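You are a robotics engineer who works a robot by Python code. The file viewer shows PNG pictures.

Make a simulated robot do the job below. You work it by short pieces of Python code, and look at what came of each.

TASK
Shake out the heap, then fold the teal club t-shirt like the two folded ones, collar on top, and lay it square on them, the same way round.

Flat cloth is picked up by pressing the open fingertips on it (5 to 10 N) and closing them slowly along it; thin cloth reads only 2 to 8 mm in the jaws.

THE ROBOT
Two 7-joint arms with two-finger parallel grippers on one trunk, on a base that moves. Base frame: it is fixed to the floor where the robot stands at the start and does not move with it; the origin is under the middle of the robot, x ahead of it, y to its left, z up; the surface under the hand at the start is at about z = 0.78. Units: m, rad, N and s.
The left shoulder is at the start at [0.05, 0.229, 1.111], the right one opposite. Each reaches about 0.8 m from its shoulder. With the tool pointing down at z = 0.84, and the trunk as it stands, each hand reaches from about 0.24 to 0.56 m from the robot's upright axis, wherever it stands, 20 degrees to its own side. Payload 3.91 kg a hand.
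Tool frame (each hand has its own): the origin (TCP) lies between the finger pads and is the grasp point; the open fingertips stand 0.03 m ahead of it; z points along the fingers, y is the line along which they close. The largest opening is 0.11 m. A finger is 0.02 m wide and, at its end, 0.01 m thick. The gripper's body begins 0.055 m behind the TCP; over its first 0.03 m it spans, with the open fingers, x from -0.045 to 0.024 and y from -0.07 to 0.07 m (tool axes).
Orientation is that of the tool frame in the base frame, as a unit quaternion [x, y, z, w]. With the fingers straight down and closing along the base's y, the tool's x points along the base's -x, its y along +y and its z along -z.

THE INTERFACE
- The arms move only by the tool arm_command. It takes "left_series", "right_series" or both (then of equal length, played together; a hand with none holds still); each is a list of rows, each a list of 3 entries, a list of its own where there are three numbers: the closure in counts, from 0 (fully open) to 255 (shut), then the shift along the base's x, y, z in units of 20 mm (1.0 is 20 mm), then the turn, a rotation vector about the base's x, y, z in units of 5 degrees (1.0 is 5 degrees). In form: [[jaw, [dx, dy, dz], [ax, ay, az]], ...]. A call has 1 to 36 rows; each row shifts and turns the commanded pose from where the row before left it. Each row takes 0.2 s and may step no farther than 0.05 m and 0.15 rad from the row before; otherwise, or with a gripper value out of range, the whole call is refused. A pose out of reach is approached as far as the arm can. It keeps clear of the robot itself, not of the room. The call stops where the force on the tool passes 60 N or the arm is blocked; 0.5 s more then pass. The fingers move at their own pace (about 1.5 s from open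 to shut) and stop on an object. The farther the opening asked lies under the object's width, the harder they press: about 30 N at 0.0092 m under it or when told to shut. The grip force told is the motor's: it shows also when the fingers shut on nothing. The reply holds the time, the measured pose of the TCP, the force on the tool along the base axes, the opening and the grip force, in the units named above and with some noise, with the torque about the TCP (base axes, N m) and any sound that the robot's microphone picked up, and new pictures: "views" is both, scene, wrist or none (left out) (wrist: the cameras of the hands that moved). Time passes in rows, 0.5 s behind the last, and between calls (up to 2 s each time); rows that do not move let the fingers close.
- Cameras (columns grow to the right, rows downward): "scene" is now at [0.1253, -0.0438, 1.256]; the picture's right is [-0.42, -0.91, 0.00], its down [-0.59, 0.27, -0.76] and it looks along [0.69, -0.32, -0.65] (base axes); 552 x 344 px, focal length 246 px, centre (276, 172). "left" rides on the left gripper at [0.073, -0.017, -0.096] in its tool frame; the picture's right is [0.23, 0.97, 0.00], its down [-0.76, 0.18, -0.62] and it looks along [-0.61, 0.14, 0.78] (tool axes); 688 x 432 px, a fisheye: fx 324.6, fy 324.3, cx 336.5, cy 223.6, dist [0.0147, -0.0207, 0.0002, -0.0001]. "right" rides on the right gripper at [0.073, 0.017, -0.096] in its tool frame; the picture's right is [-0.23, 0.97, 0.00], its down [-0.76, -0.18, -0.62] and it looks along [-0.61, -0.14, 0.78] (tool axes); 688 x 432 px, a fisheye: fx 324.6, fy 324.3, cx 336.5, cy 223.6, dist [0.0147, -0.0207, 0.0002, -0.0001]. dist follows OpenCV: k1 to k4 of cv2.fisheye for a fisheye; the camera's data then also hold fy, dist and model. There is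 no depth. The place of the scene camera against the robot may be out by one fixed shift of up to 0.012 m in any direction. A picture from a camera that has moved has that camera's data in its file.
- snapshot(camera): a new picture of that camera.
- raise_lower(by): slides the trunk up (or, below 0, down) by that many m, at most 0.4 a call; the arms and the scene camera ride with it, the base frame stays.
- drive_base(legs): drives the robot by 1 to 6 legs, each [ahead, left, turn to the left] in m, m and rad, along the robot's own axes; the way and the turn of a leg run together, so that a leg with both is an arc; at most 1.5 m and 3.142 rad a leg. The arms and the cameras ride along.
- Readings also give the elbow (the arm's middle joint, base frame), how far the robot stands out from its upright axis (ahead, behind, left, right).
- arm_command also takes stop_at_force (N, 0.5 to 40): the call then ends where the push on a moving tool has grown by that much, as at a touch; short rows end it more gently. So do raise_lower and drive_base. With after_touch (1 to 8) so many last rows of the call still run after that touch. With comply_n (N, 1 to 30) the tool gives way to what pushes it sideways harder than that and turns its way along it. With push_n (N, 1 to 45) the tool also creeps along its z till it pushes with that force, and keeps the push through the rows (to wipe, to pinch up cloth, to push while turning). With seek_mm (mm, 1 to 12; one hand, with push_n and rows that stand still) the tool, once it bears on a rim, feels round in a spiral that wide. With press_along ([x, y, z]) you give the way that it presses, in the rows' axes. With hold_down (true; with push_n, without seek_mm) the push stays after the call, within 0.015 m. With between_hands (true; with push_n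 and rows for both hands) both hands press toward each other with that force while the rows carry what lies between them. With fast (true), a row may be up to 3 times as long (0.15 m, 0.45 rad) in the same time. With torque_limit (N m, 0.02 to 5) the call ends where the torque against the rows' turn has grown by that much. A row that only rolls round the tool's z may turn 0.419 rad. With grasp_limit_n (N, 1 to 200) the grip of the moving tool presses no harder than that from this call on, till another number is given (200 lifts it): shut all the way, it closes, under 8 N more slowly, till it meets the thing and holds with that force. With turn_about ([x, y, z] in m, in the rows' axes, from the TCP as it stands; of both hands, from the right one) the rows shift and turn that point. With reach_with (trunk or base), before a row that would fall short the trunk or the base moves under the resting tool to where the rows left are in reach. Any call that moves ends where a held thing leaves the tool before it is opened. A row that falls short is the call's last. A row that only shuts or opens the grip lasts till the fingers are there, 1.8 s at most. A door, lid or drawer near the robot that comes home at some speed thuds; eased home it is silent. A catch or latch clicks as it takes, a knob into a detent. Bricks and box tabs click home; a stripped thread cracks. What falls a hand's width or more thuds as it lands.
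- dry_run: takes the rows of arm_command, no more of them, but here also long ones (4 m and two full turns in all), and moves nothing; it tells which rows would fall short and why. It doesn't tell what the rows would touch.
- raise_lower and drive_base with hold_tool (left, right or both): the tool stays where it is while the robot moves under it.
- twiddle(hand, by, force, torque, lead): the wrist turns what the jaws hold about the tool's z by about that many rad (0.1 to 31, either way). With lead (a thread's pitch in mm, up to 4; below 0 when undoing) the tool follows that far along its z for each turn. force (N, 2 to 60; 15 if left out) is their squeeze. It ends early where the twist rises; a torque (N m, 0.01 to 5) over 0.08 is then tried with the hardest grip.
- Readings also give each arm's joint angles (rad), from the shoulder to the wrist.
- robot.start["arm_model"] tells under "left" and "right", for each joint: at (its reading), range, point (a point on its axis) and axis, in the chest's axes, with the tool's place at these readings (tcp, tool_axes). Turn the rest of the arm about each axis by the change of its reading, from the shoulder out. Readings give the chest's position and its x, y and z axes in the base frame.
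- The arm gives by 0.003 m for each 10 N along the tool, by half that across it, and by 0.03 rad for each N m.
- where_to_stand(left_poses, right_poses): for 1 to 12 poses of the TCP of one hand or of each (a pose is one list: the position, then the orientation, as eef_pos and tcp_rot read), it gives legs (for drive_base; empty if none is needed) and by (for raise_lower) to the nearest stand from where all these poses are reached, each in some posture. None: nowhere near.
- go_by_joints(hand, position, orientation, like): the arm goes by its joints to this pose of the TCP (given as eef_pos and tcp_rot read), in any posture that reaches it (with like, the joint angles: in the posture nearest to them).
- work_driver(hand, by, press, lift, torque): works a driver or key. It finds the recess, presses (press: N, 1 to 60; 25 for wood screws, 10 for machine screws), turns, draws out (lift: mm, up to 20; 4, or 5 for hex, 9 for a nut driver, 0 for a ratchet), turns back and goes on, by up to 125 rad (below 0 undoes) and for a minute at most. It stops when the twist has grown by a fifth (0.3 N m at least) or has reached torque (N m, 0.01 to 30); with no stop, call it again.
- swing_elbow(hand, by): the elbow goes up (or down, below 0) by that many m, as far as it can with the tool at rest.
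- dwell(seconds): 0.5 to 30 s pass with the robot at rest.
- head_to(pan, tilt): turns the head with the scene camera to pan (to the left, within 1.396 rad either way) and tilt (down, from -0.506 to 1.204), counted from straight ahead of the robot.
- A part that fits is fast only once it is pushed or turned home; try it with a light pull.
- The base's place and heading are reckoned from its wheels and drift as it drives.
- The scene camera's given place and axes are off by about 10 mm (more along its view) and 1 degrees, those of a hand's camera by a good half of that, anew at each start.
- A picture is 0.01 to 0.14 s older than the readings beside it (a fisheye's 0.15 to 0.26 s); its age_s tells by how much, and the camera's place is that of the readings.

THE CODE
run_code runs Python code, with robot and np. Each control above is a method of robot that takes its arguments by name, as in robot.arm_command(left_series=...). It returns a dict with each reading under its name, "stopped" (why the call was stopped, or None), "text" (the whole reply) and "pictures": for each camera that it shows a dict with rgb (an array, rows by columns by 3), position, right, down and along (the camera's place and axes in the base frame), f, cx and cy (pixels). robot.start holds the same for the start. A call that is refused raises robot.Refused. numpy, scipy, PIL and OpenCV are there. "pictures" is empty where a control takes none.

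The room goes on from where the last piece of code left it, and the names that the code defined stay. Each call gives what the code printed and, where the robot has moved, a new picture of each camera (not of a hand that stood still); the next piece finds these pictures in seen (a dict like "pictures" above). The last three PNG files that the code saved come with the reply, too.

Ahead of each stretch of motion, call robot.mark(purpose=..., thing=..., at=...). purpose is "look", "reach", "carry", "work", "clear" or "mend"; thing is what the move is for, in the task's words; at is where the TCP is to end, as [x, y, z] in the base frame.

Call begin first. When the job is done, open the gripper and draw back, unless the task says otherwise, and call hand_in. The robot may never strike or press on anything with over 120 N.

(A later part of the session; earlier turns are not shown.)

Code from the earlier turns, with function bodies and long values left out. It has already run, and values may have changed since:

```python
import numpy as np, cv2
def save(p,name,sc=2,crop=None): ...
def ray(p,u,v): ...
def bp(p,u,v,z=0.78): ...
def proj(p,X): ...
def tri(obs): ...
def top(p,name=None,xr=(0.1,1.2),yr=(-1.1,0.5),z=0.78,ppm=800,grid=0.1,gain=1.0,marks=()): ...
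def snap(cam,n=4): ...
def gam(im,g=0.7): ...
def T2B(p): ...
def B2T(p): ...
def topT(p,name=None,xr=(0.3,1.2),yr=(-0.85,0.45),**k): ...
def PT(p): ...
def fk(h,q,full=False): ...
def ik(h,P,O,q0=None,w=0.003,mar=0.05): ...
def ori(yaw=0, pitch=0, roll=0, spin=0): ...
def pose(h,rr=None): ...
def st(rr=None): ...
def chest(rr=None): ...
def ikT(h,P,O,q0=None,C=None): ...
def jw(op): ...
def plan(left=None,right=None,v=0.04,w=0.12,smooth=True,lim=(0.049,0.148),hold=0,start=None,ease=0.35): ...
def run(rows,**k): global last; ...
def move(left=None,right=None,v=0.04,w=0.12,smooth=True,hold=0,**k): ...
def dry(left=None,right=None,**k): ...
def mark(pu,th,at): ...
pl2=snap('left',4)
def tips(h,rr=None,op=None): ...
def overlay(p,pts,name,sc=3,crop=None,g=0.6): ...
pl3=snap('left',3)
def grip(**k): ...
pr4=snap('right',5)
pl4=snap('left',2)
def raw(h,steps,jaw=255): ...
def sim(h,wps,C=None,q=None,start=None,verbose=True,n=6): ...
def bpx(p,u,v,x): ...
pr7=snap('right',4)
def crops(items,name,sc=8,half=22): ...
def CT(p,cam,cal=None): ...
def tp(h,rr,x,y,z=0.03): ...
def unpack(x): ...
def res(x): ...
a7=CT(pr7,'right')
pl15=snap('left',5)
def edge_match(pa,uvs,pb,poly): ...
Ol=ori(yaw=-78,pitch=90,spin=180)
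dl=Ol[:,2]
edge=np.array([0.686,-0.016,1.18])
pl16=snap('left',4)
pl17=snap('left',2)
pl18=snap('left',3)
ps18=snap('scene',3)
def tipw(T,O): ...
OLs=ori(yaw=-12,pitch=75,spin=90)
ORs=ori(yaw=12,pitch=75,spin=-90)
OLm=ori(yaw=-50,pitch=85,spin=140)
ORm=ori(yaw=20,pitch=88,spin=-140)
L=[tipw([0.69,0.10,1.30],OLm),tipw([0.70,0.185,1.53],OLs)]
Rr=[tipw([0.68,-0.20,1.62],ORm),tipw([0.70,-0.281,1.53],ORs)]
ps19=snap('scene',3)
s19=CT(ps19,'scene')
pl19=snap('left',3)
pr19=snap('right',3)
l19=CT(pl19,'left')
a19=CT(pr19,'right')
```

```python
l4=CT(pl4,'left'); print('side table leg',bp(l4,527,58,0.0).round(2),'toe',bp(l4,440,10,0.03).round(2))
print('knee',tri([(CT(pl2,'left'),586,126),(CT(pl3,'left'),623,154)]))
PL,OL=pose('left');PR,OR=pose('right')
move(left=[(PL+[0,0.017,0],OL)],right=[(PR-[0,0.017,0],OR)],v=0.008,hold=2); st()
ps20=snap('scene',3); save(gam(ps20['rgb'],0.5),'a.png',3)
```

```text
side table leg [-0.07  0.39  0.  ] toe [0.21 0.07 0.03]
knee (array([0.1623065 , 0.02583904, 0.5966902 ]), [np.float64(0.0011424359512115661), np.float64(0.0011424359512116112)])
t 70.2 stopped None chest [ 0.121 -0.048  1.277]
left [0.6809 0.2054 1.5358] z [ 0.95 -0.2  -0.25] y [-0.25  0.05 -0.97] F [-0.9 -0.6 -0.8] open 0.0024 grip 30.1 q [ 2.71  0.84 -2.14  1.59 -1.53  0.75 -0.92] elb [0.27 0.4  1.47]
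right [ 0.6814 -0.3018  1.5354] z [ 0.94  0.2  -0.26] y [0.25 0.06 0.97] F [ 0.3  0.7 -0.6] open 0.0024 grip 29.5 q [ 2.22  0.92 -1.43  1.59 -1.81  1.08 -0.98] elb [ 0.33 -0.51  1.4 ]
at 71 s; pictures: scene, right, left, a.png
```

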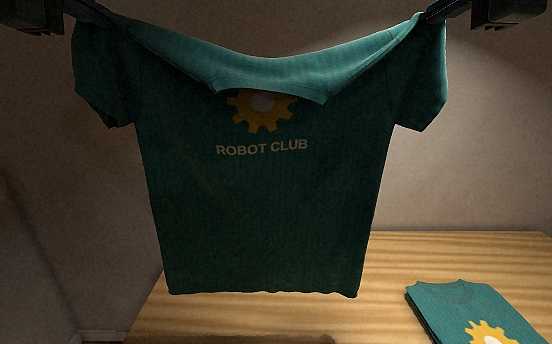

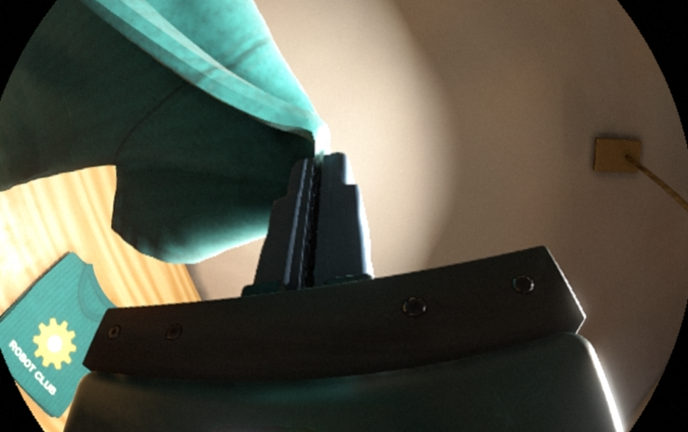

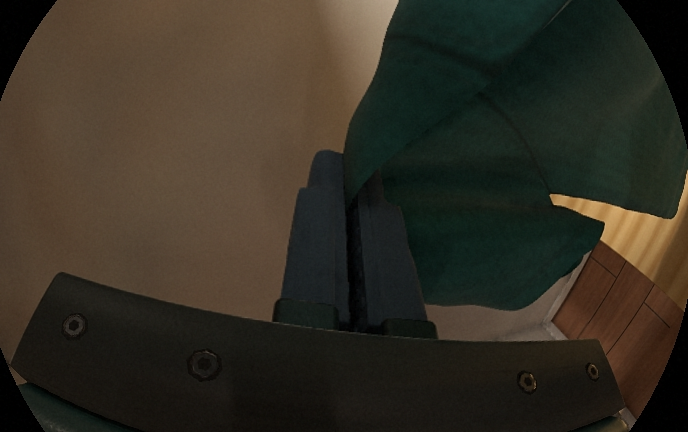

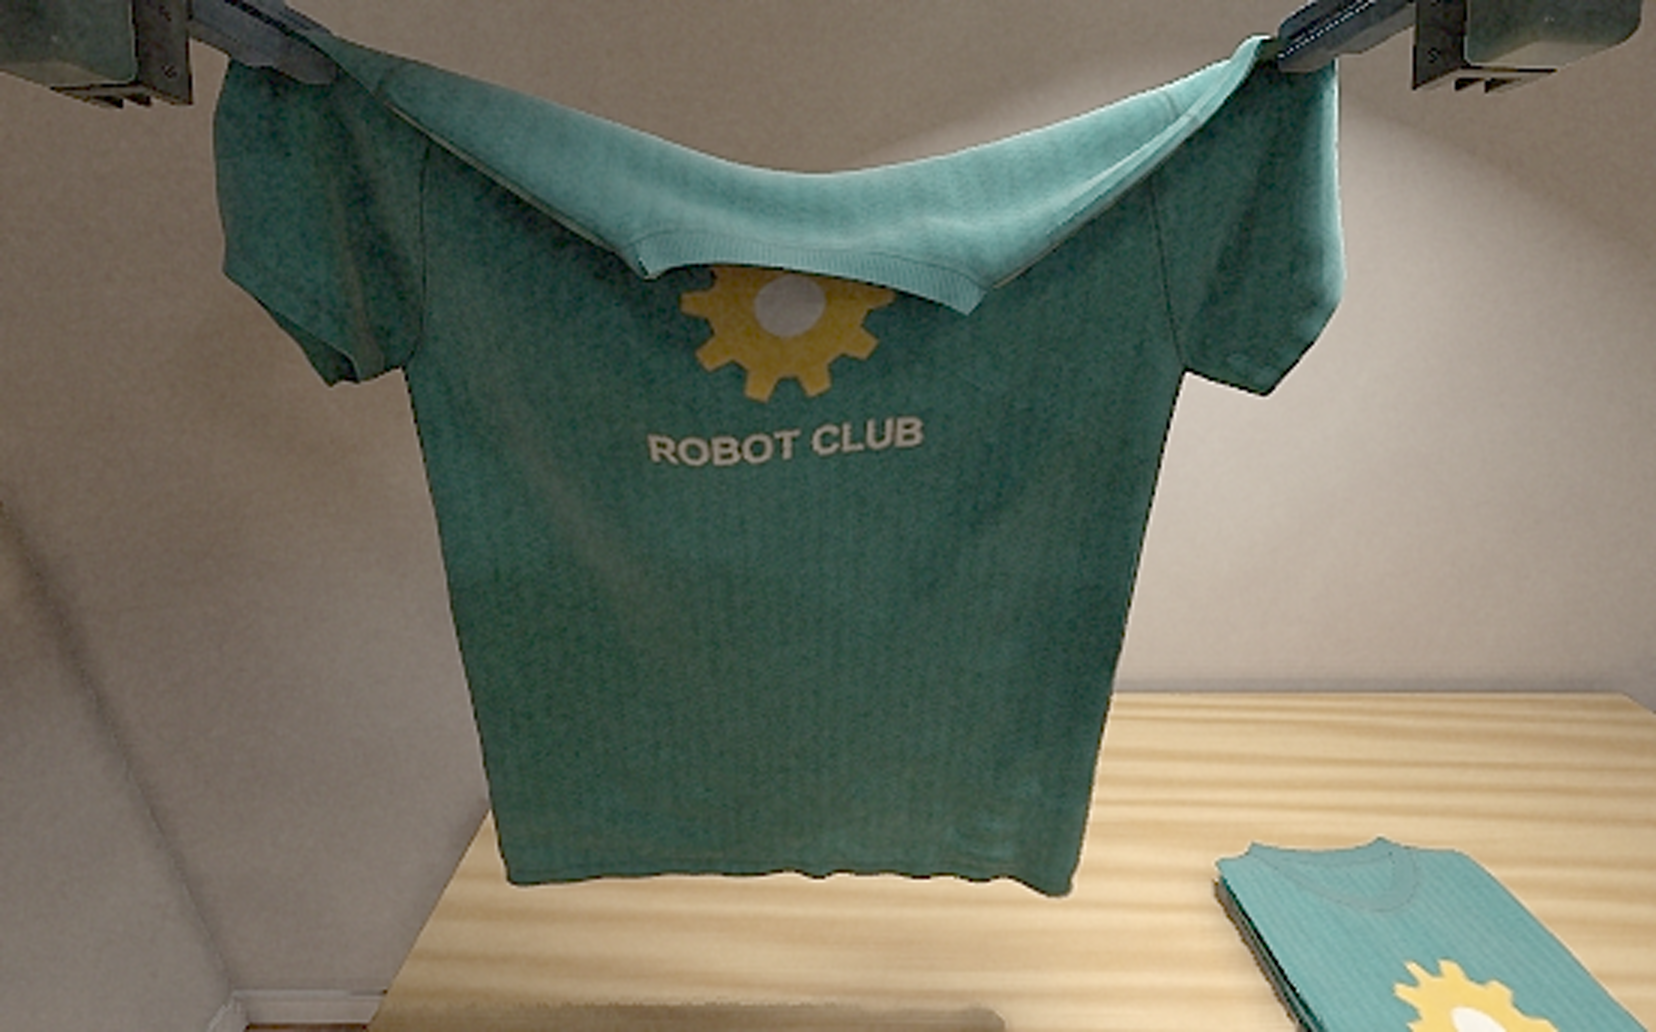

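```python
PL,OL=pose('left');PR,OR=pose('right')
move(left=[(PL+[0,0.012,0],OL)],right=[(PR-[0,0.012,0],OR)],v=0.006,hold=2); st()
ps21=snap('scene',3); save(gam(ps21['rgb'],0.5),'a.png',3)
pl21=snap('left',2);pr21=snap('right',2)
```

```text
t 73.1 stopped None chest [ 0.121 -0.048  1.276]
left [0.6806 0.2173 1.5357] z [ 0.95 -0.2  -0.26] y [-0.25  0.05 -0.97] F [-0.6 -0.8 -0.4] open 0.0024 grip 30.0 q [ 2.64  0.89 -2.03  1.58 -1.56  0.8  -0.96] elb [0.28 0.41 1.46]
right [ 0.6813 -0.3139  1.5358] z [ 0.94  0.2  -0.26] y [0.25 0.06 0.97] F [ 0.2  1.  -0.6] open 0.0024 grip 29.8 q [ 2.22  0.94 -1.43  1.58 -1.79  1.08 -1.01] elb [ 0.33 -0.51  1.4 ]
at 74 s; pictures: scene, right, left, a.png
```

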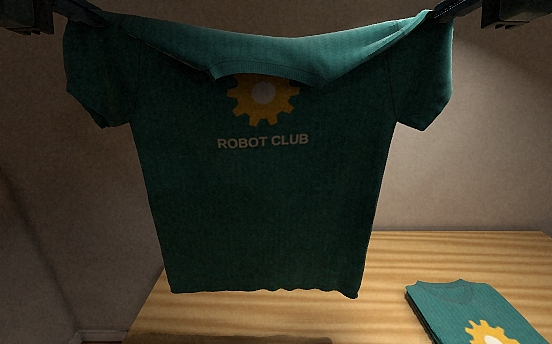

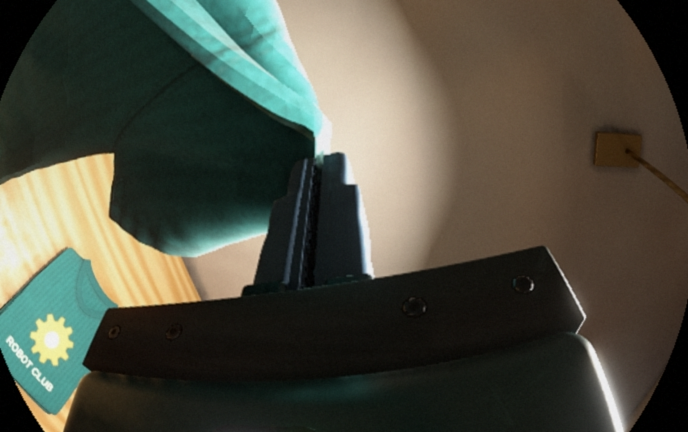

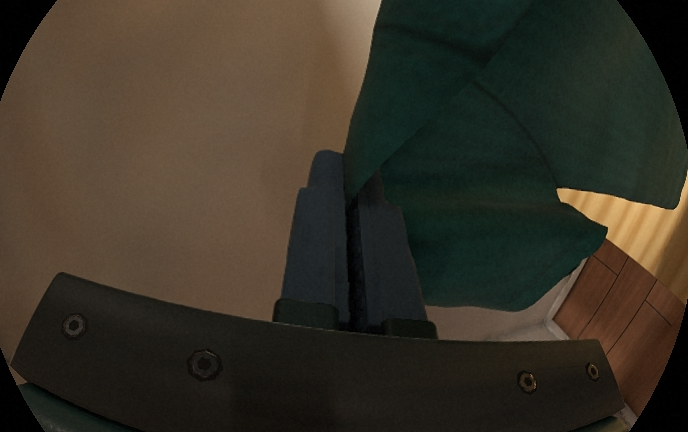

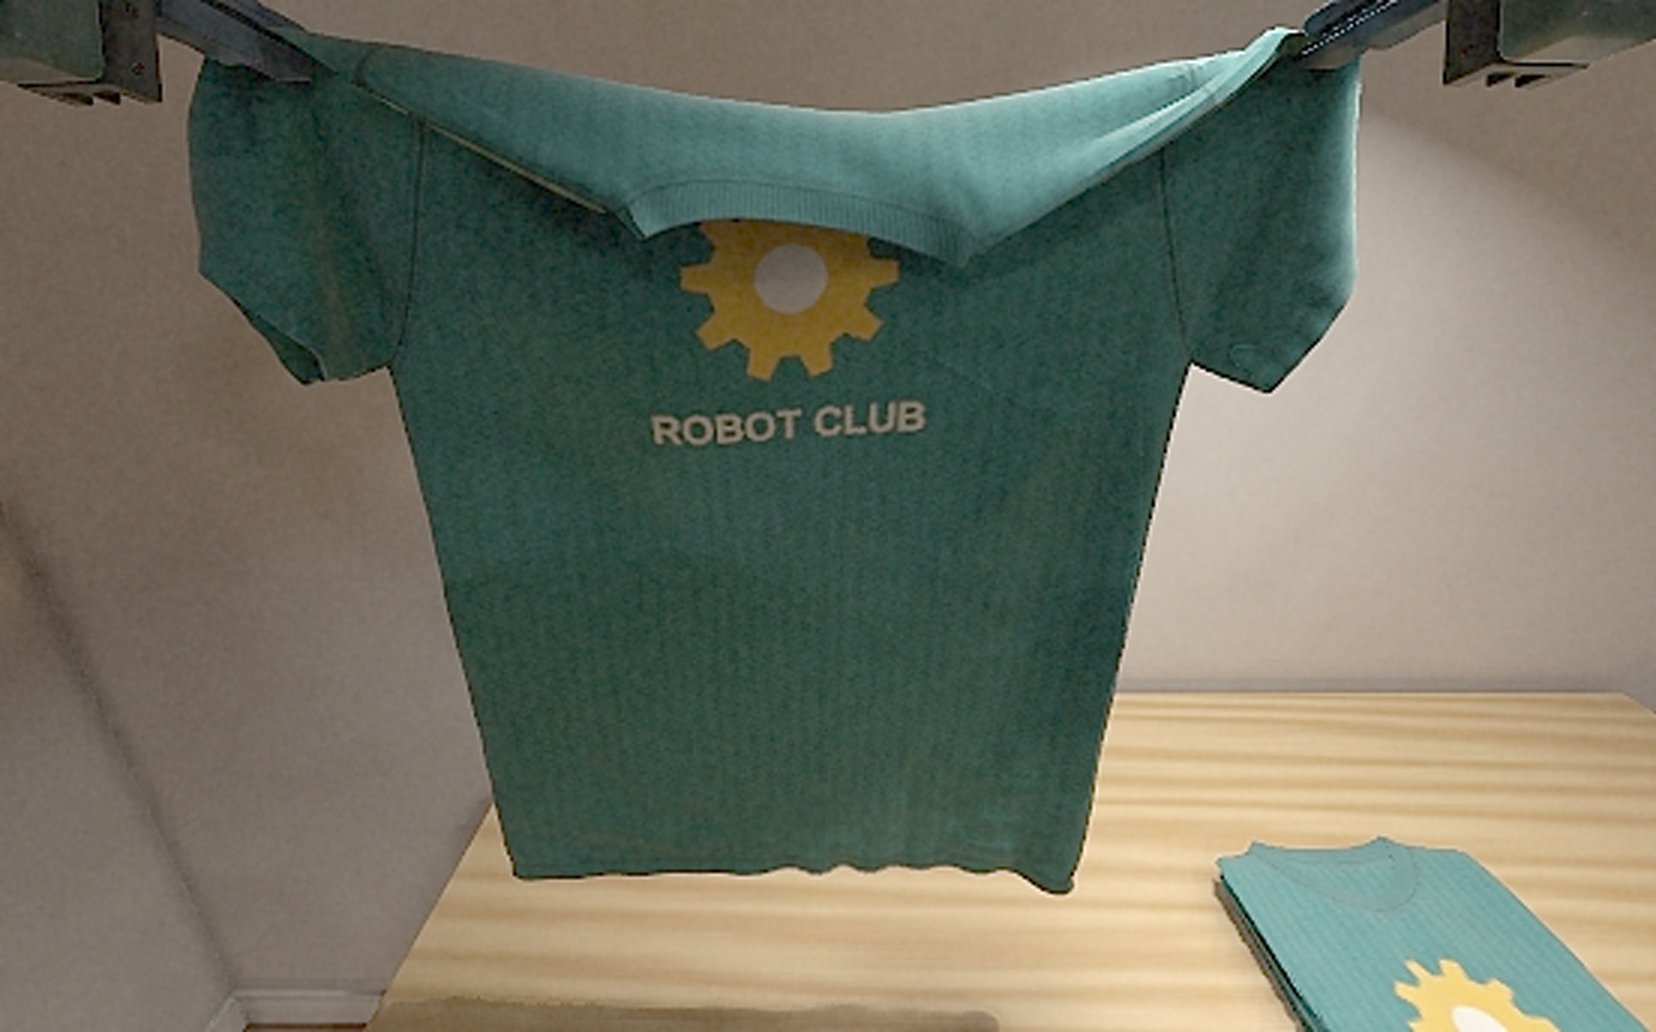

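```python
def bpy(p,u,v,y):
    d=ray(p,u,v); return p['position']+d*(y-p['position'][1])/d[1]
for u,v in((113,225),(112,250),(100,290),(95,320),(70,345),(25,345)): print('chest',(bpy(a7,u,v,-0.048)-[0.121,0,1.276]).round(3))
l2c=CT(pl2,'left')
for u,v in((657,100),(657,130),(664,145)): print('pelvis',(bpy(l2c,u,v,-0.048)-[0.121,0,1.111]).round(3),(bpy(l2c,u,v,0.0)-[0.121,0,1.111]).round(3))
for u,v in((600,195),(635,215),(560,175),(688,250)): print('thigh',(bpy(l2c,u,v,0.08)-[0.121,0,0]).round(3))
save(gam(pr7['rgb'],0.5),'a.png',4,(0,100,200,420))
save(gam(pl16['rgb'],0.5),'b.png',4,(540,0,688,432))
save(gam(pl15['rgb'],0.5),'c.png',4,(540,100,688,432))
```

```text
chest [ 0.18  -0.048 -0.07 ]
chest [ 0.15  -0.048 -0.107]
chest [ 0.07  -0.048 -0.17 ]
chest [ 0.001 -0.048 -0.23 ]
chest [-0.136 -0.048 -0.278]
chest [-0.305 -0.048 -0.246]
pelvis [-0.104 -0.048 -0.482] [-0.357  0.    -0.66 ]
pelvis [ 0.07  -0.048 -0.349] [-0.099 -0.    -0.463]
pelvis [ 0.102 -0.048 -0.312] [-0.051  0.    -0.408]
thigh [0.081 0.08  0.707]
thigh [0.046 0.08  0.758]
thigh [0.122 0.08  0.652]
thigh [-0.014  0.08   0.84 ]
at 74 s; pictures: a.png, b.png, c.png
```

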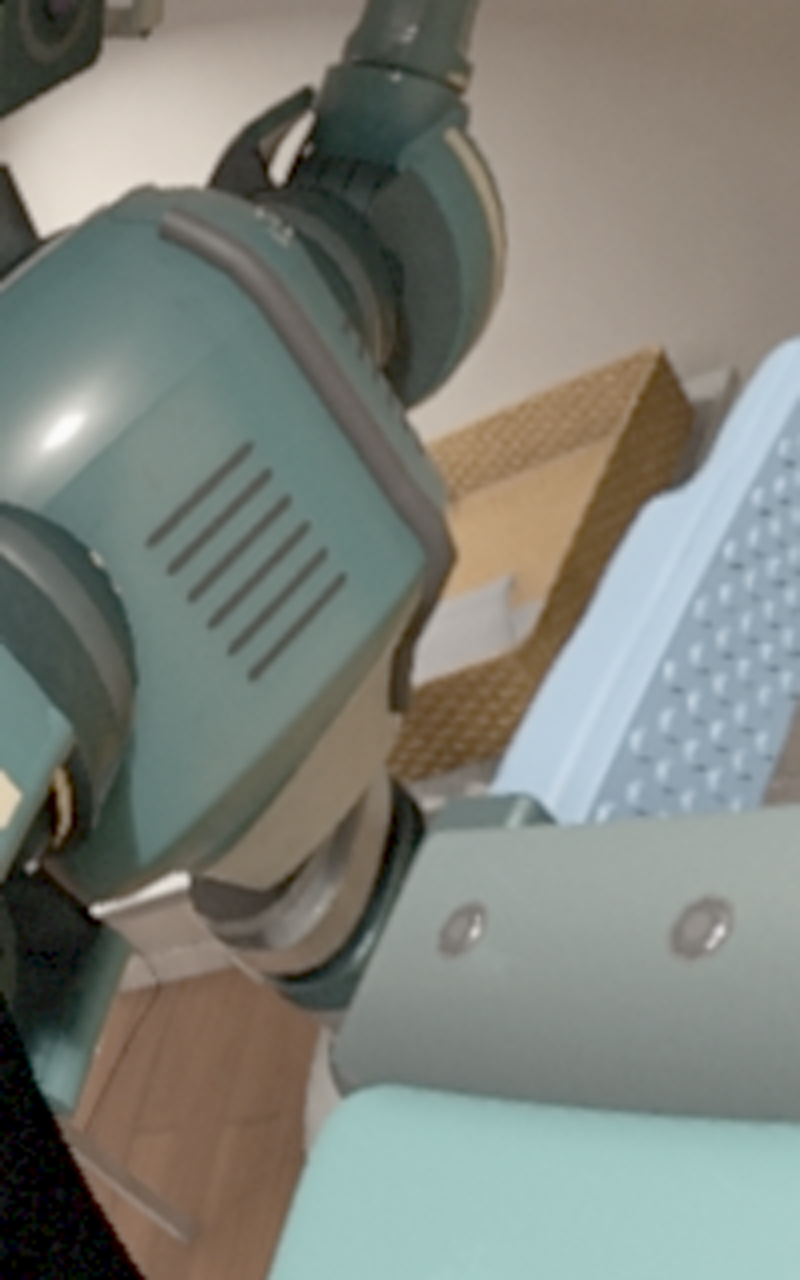

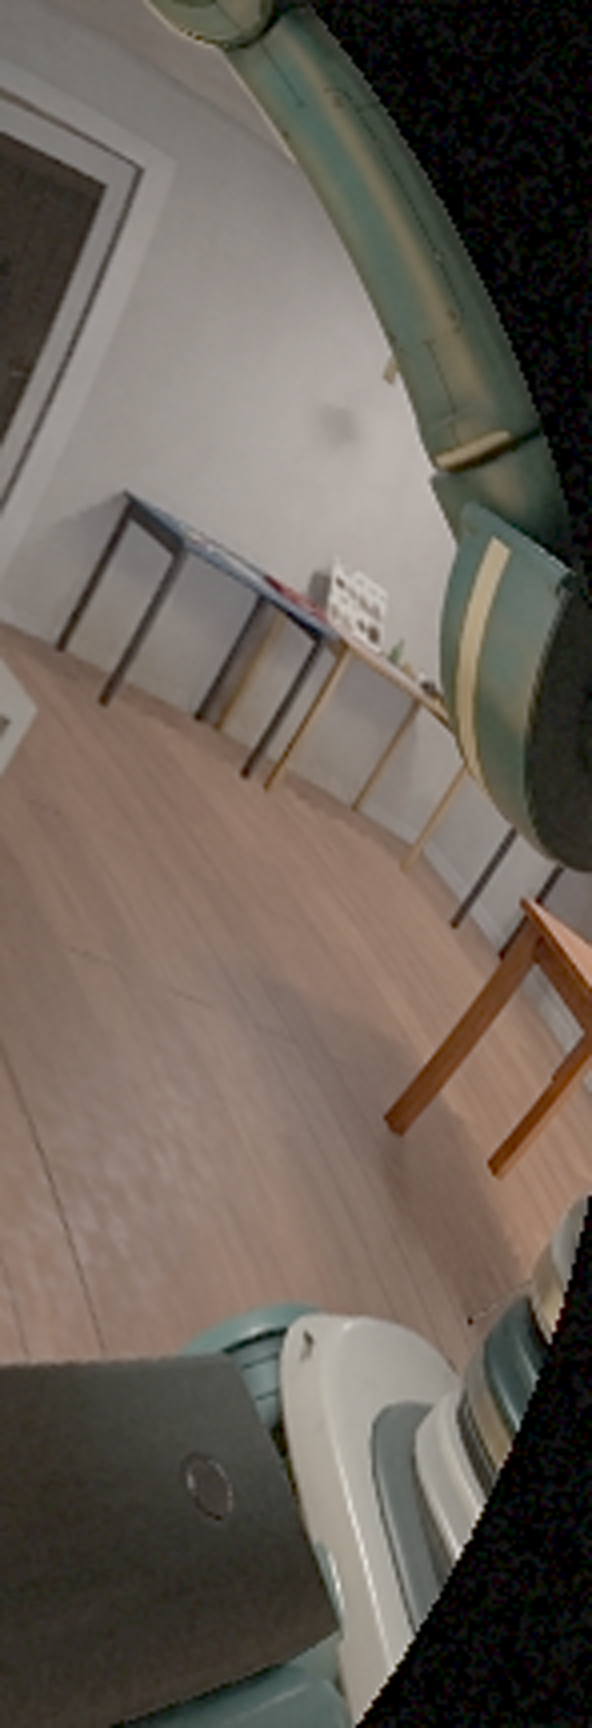

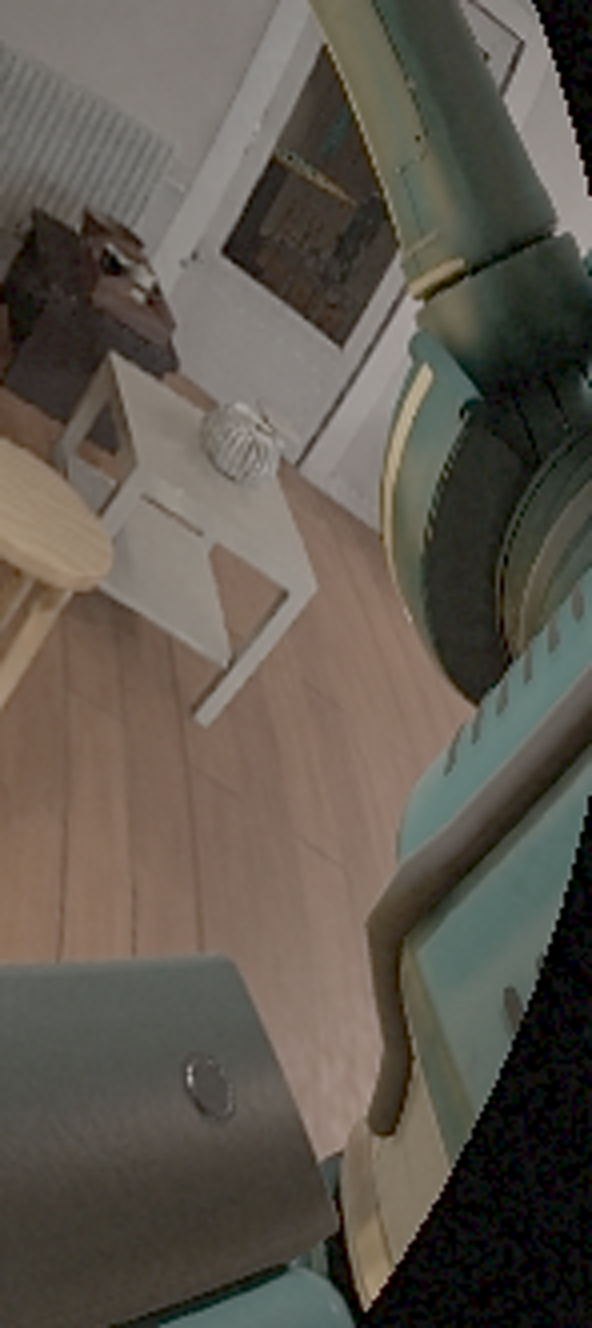

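```python
ZT=0.772; YC=-0.048; HW=0.2615
def both(x,h,pitch,hw=None,yaw=12):
    hw=HW if hw is None else hw
    return tipw([x,YC+hw,ZT+h],ori(yaw=-yaw,pitch=pitch,spin=90)),tipw([x,YC-hw,ZT+h],ori(yaw=yaw,pitch=pitch,spin=-90))
def mk(ws):
    b=[both(*w) for w in ws]; return [x[0] for x in b],[x[1] for x in b]
print([ (pose(h)[0]+0.02*pose(h)[1][:,2]).round(4) for h in('left','right')])
mark('work','lay the t-shirt out flat',[1.06,0.21,1.37])
last=robot.drive_base(legs=[[0.12,0,0]]); st()
L,Rr=mk([(1.0,0.69,80),(1.08,0.61,84),(1.06,0.565,82),(0.98,0.49,76),(0.86,0.38,62),(0.72,0.25,42)])
sim('left',L);sim('right',Rr); dry(left=L,right=Rr)
```

```text
[array([0.6995, 0.2134, 1.5306]), array([ 0.7002, -0.3098,  1.5306])]
t 75.7 stopped None chest [ 0.242 -0.049  1.275]
left [0.8021 0.216  1.5348] z [ 0.95 -0.2  -0.26] y [-0.25  0.05 -0.97] F [-0.5 -0.5 -0.5] open 0.0024 grip 30.6 q [ 2.64  0.89 -2.03  1.58 -1.56  0.8  -0.96] elb [0.4  0.41 1.45]
right [ 0.8016 -0.3152  1.5347] z [ 0.94  0.2  -0.26] y [0.26 0.06 0.97] F [ 0.5  1.  -0.9] open 0.0024 grip 30.4 q [ 2.22  0.94 -1.43  1.58 -1.79  1.08 -1.01] elb [ 0.45 -0.51  1.4 ]
left [0.98 0.22 1.47] [ 2.16  0.58 -1.95  0.97 -1.46  0.44 -1.27] err 0.0 0.0
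left [1.06 0.22 1.38] [ 1.8   0.35 -1.6   0.46 -1.2   0.33 -1.88] err 0.0 0.0
left [1.04 0.22 1.34] [ 1.88  0.5  -1.97  0.8  -1.44  0.16 -1.33] err 0.0 0.0
left [0.96 0.22 1.27] [ 1.75  0.82 -1.73  1.38 -2.38  0.41 -0.6 ] err 0.0 0.0
left [0.84 0.22 1.16] [ 1.68  1.09 -1.78  1.87 -2.46  0.65 -0.49] err 0.0 0.0
left [0.71 0.22 1.04] [ 1.56  1.25 -1.92  2.2  -2.47  0.83 -0.45] err 0.0 0.0
right [ 0.98 -0.31  1.47] [ 1.94  0.61 -1.46  0.98 -1.81  0.63 -1.28] err 0.0 0.0
right [ 1.06 -0.31  1.38] [ 1.73  0.36 -1.3   0.48 -1.55  0.39 -1.81] err 0.0 0.0
right [ 1.04 -0.31  1.34] [ 1.68  0.53 -1.44  0.81 -1.85  0.35 -1.35] err 0.0 0.0
right [ 0.96 -0.31  1.27] [ 1.52  0.82 -1.37  1.38 -2.35  0.52 -0.84] err 0.0 0.0
right [ 0.84 -0.31  1.16] [ 1.38  1.09 -1.42  1.87 -2.44  0.74 -0.65] err 0.0 0.0
right [ 0.71 -0.31  1.04] [ 1.23  1.27 -1.55  2.2  -2.45  0.9  -0.55] err 0.0 0.0
21 rows
every row is in reach
at 77 s; pictures: scene, right, left
```

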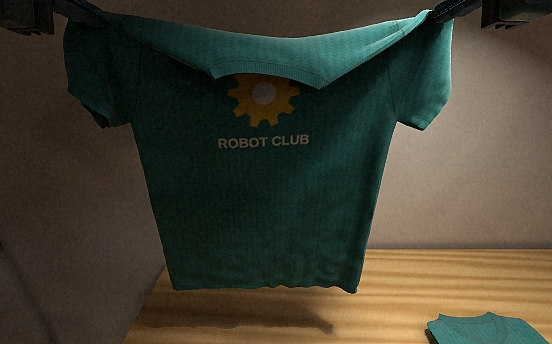

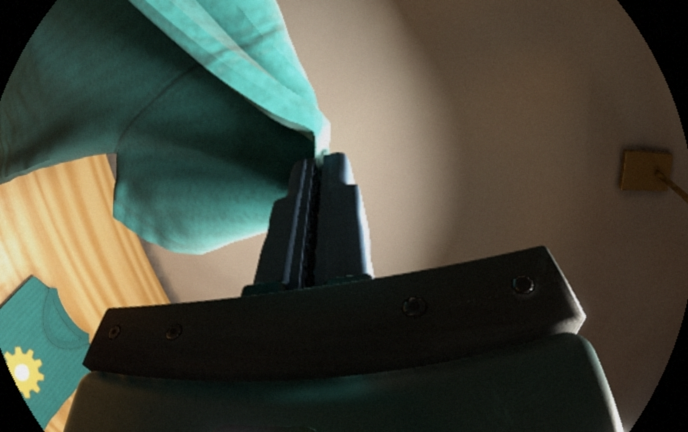

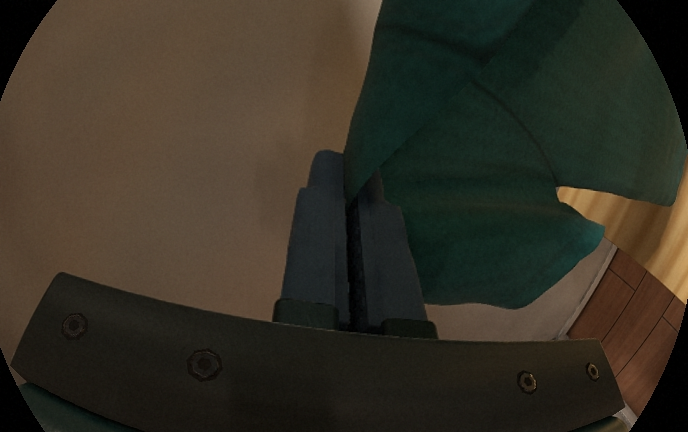

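```python
move(left=L[:2],right=Rr[:2],v=0.035); st()
last=robot.head_to(pan=0.0,tilt=0.65)
ps22=snap('scene',3); s22=CT(ps22,'scene'); save(gam(ps22['rgb'],0.55),'a.png',3)
```

```text
t 82.1 stopped None chest [ 0.241 -0.049  1.275]
left [1.0598 0.2174 1.384 ] z [ 0.97 -0.21 -0.11] y [-0.1   0.02 -0.99] F [-0.8 -0.7 -0.6] open 0.0024 grip 30.2 q [ 1.8   0.35 -1.61  0.46 -1.21  0.33 -1.87] elb [0.58 0.27 1.34]
right [ 1.0596 -0.3137  1.3849] z [ 0.97  0.21 -0.1 ] y [0.1  0.02 0.99] F [ 0.   1.  -0.5] open 0.0024 grip 30.0 q [ 1.72  0.35 -1.28  0.48 -1.56  0.4  -1.82] elb [ 0.58 -0.37  1.33]
at 84 s; pictures: scene, right, left, a.png
```

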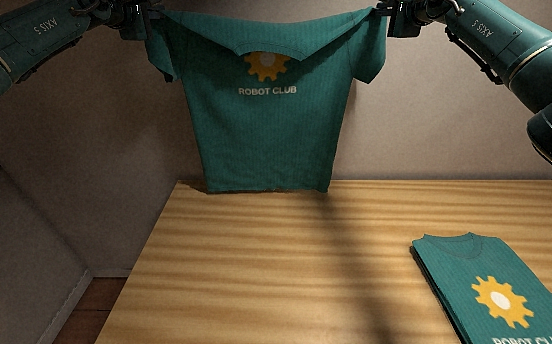

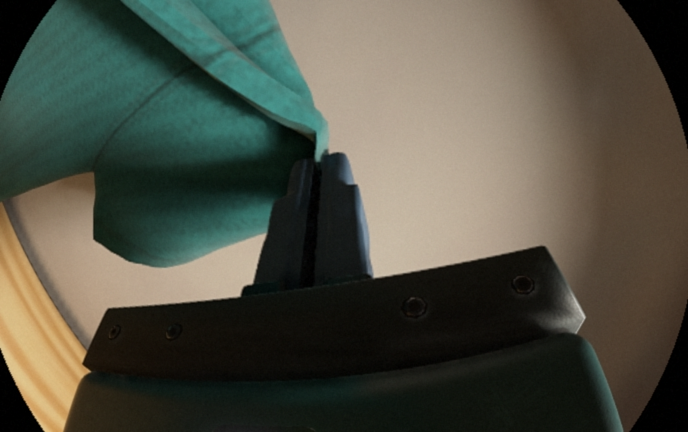

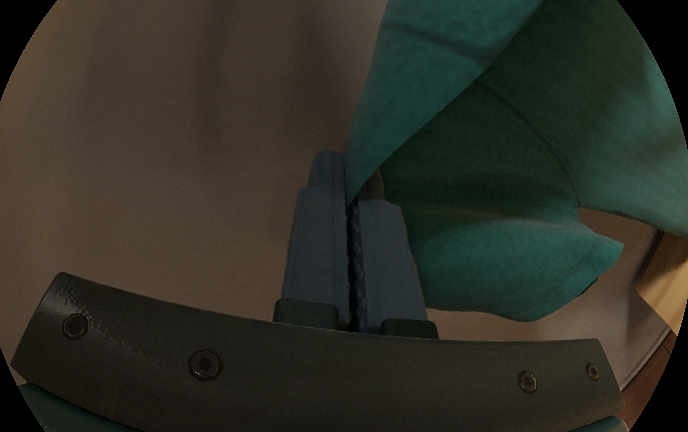

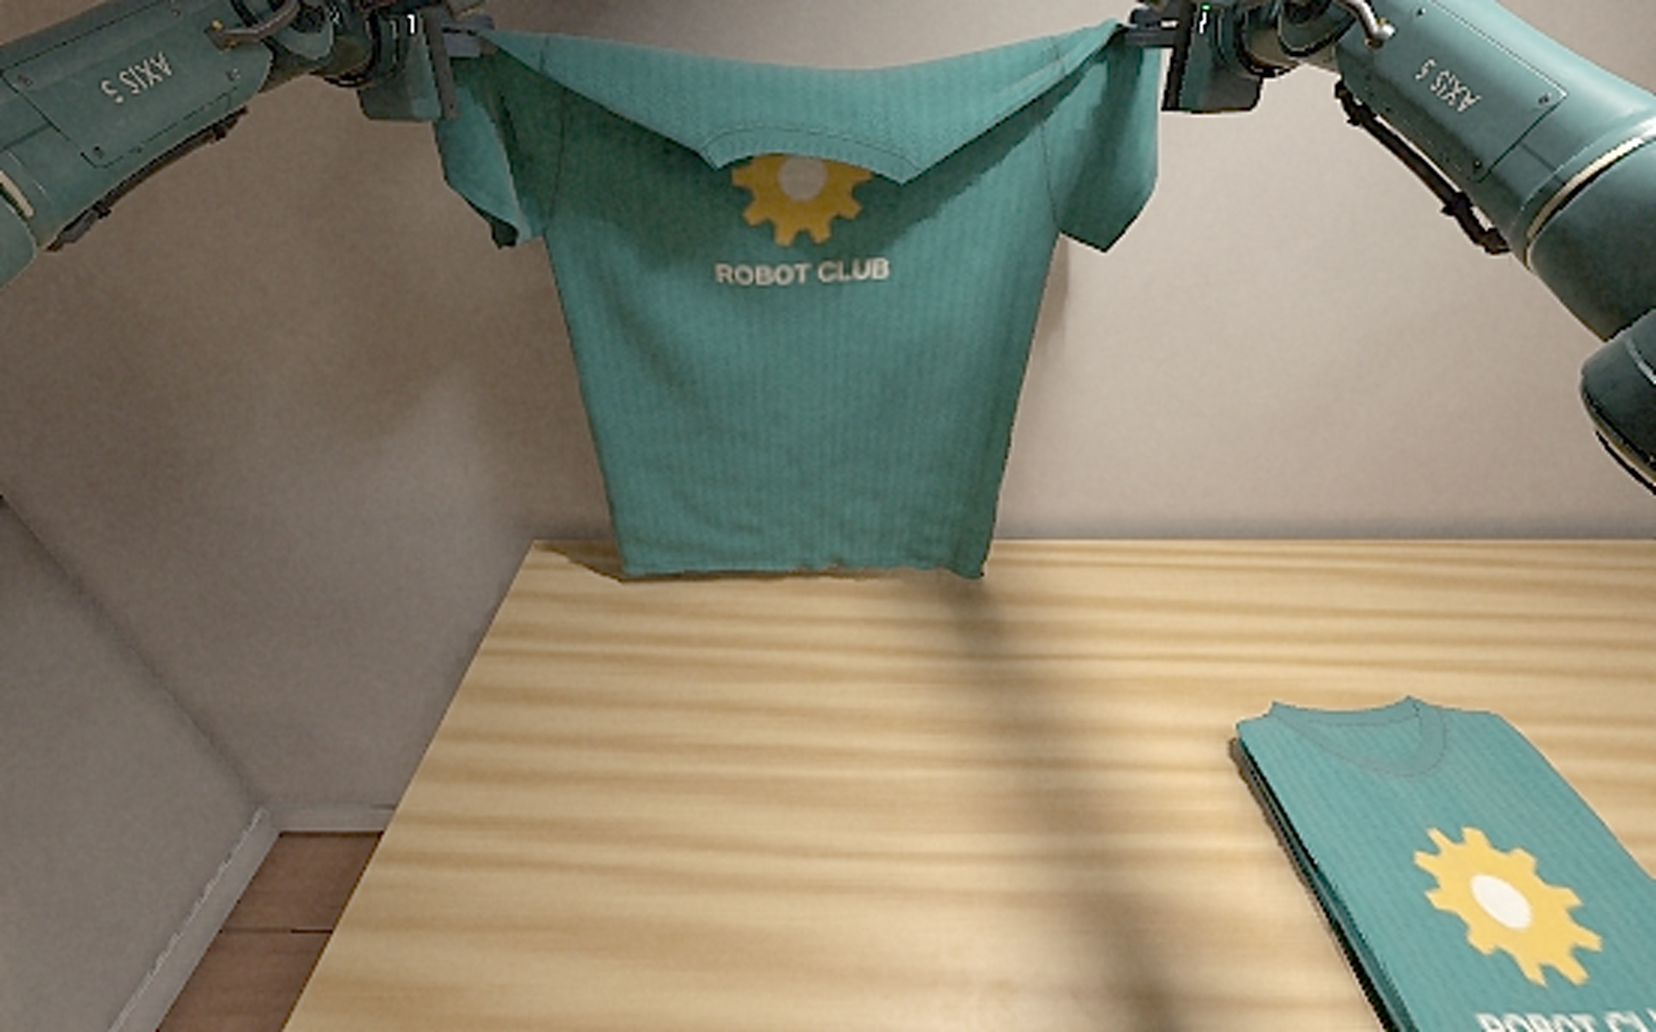

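```python
print(bp(s22,208,192,0.776),bp(s22,327,192,0.776))
L,Rr=mk([(1.055,0.575,82),(0.975,0.50,76),(0.85,0.385,62),(0.72,0.25,42)])
mark('work','lay the t-shirt out flat',[0.48,0.215,0.80])
move(left=L,right=Rr,v=0.03); st()
last=robot.drive_base(legs=[[-0.1,0,0]])
last=robot.head_to(pan=0.0,tilt=0.98); st()
ps23=snap('scene',3); s23=CT(ps23,'scene'); save(gam(ps23['rgb'],0.6),'a.png',3)
```

```text
[1.101993  0.2150035 0.776    ] [ 1.09963604 -0.25630191  0.776     ]
t 88.1 stopped None chest [ 0.241 -0.049  1.276]
left [0.7065 0.216  1.0378] z [ 0.66 -0.14 -0.74] y [-0.72  0.15 -0.67] F [-0.5 -0.8 -0.4] open 0.0024 grip 29.9 q [ 1.71  1.23 -2.09  2.2  -2.49  0.8  -0.39] elb [0.41 0.47 1.28]
right [ 0.7064 -0.3121  1.0371] z [ 0.66  0.14 -0.74] y [0.72 0.16 0.67] F [ 0.   0.3 -0.4] open 0.0022 grip 29.8 q [ 1.34  1.27 -1.68  2.2  -2.47  0.88 -0.51] elb [ 0.4  -0.57  1.25]
t 91.1 stopped None chest [ 0.142 -0.049  1.276]
left [0.6074 0.2164 1.0377] z [ 0.66 -0.14 -0.74] y [-0.72  0.15 -0.67] F [-0.5 -0.5 -0.2] open 0.0024 grip 30.1 q [ 1.71  1.23 -2.09  2.2  -2.49  0.79 -0.38] elb [0.31 0.47 1.28]
right [ 0.6078 -0.3121  1.0373] z [ 0.66  0.14 -0.74] y [0.73 0.16 0.67] F [ 0.   0.7 -0.4] open 0.0022 grip 30.4 q [ 1.34  1.27 -1.68  2.2  -2.46  0.88 -0.52] elb [ 0.3  -0.57  1.25]
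at 92 s; pictures: scene, right, left, a.png
```

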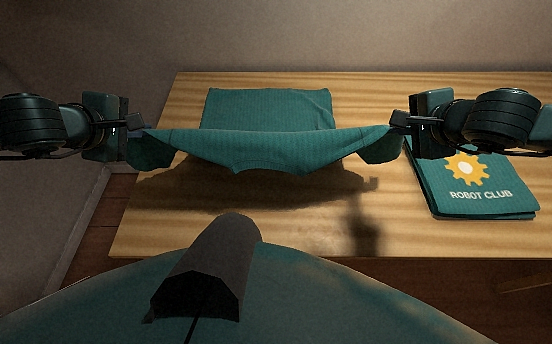

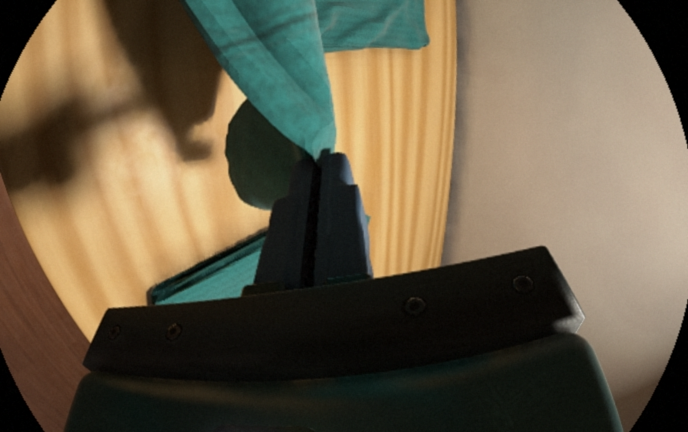

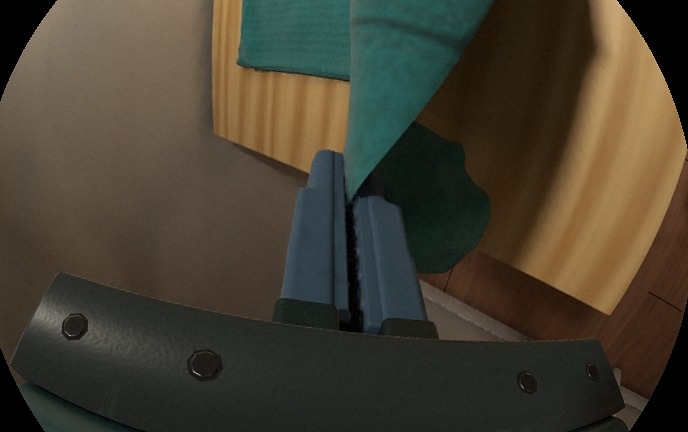

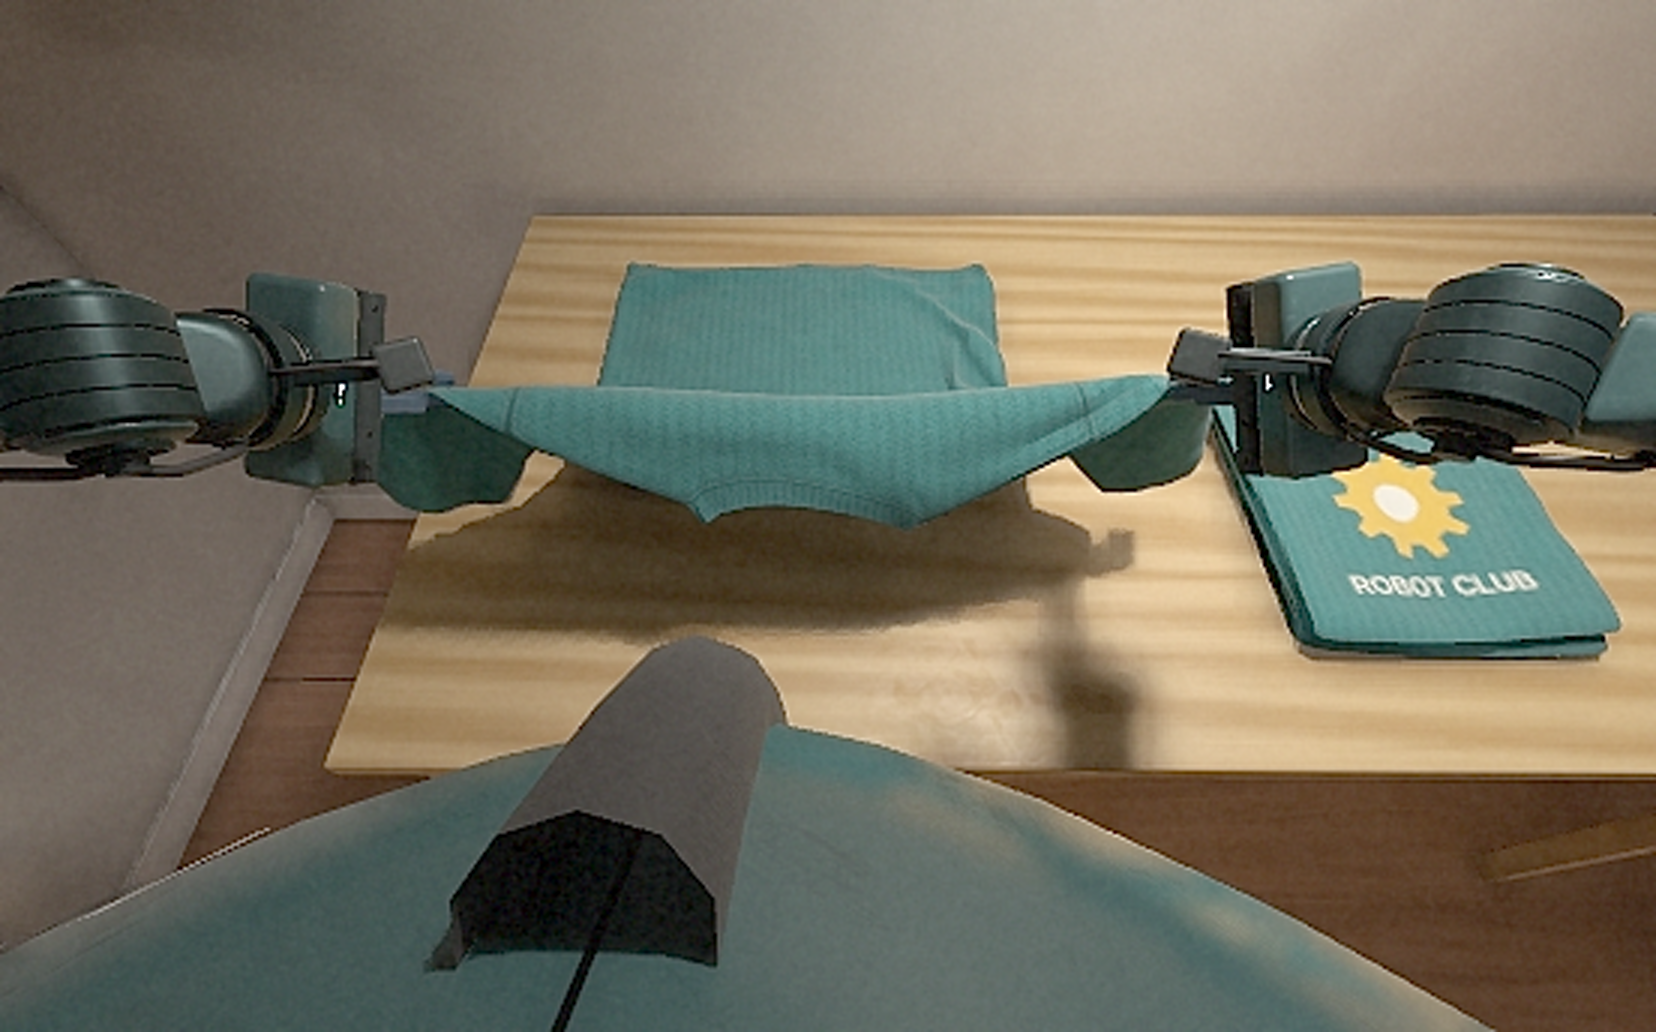

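```python
print(bp(s23,209,88,0.776),bp(s23,329,88,0.776))
L,Rr=mk([(0.57,0.19,32),(0.515,0.115,20)])
sim('left',L);sim('right',Rr)
move(left=L,right=Rr,v=0.025); st()
ps24=snap('scene',3); s24=CT(ps24,'scene'); save(gam(ps24['rgb'],0.6),'a.png',4,(70,50,470,290))
pl24=snap('left',2);pr24=snap('right',2)
print(bp(s24,209,88,0.776),bp(s24,329,88,0.776))
```

```text
[1.07088842 0.20858687 0.776     ] [ 1.06620113 -0.26466447  0.776     ]
left [0.56 0.22 0.98] [ 1.63  1.21 -2.16  2.22 -2.47  0.84 -0.38] err 0.0 0.0
left [0.51 0.21 0.91] [ 1.5   1.12 -2.24  2.17 -2.46  0.85 -0.34] err 0.0 0.0
right [ 0.56 -0.31  0.98] [ 1.26  1.26 -1.75  2.23 -2.45  0.93 -0.51] err 0.0 0.0
right [ 0.51 -0.31  0.91] [ 1.16  1.2  -1.84  2.17 -2.44  0.95 -0.49] err 0.0 0.0
t 94.7 stopped None chest [ 0.142 -0.049  1.276]
left [0.5095 0.2149 0.9061] z [ 0.33 -0.07 -0.94] y [-0.92  0.2  -0.34] F [ 0.2 -0.6 -0.3] open 0.0024 grip 29.7 q [ 1.46  1.13 -2.18  2.16 -2.45  0.87 -0.37] elb [0.34 0.45 1.25]
right [ 0.5096 -0.3112  0.9061] z [ 0.34  0.07 -0.94] y [0.92 0.19 0.35] F [ 0.3  0.5 -0.2] open 0.0022 grip 29.6 q [ 1.15  1.19 -1.83  2.17 -2.44  0.95 -0.48] elb [ 0.31 -0.56  1.22]
[1.07124389 0.20870002 0.776     ] [ 1.06655477 -0.26470365  0.776     ]
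at 95 s; pictures: scene, right, left, a.png
```

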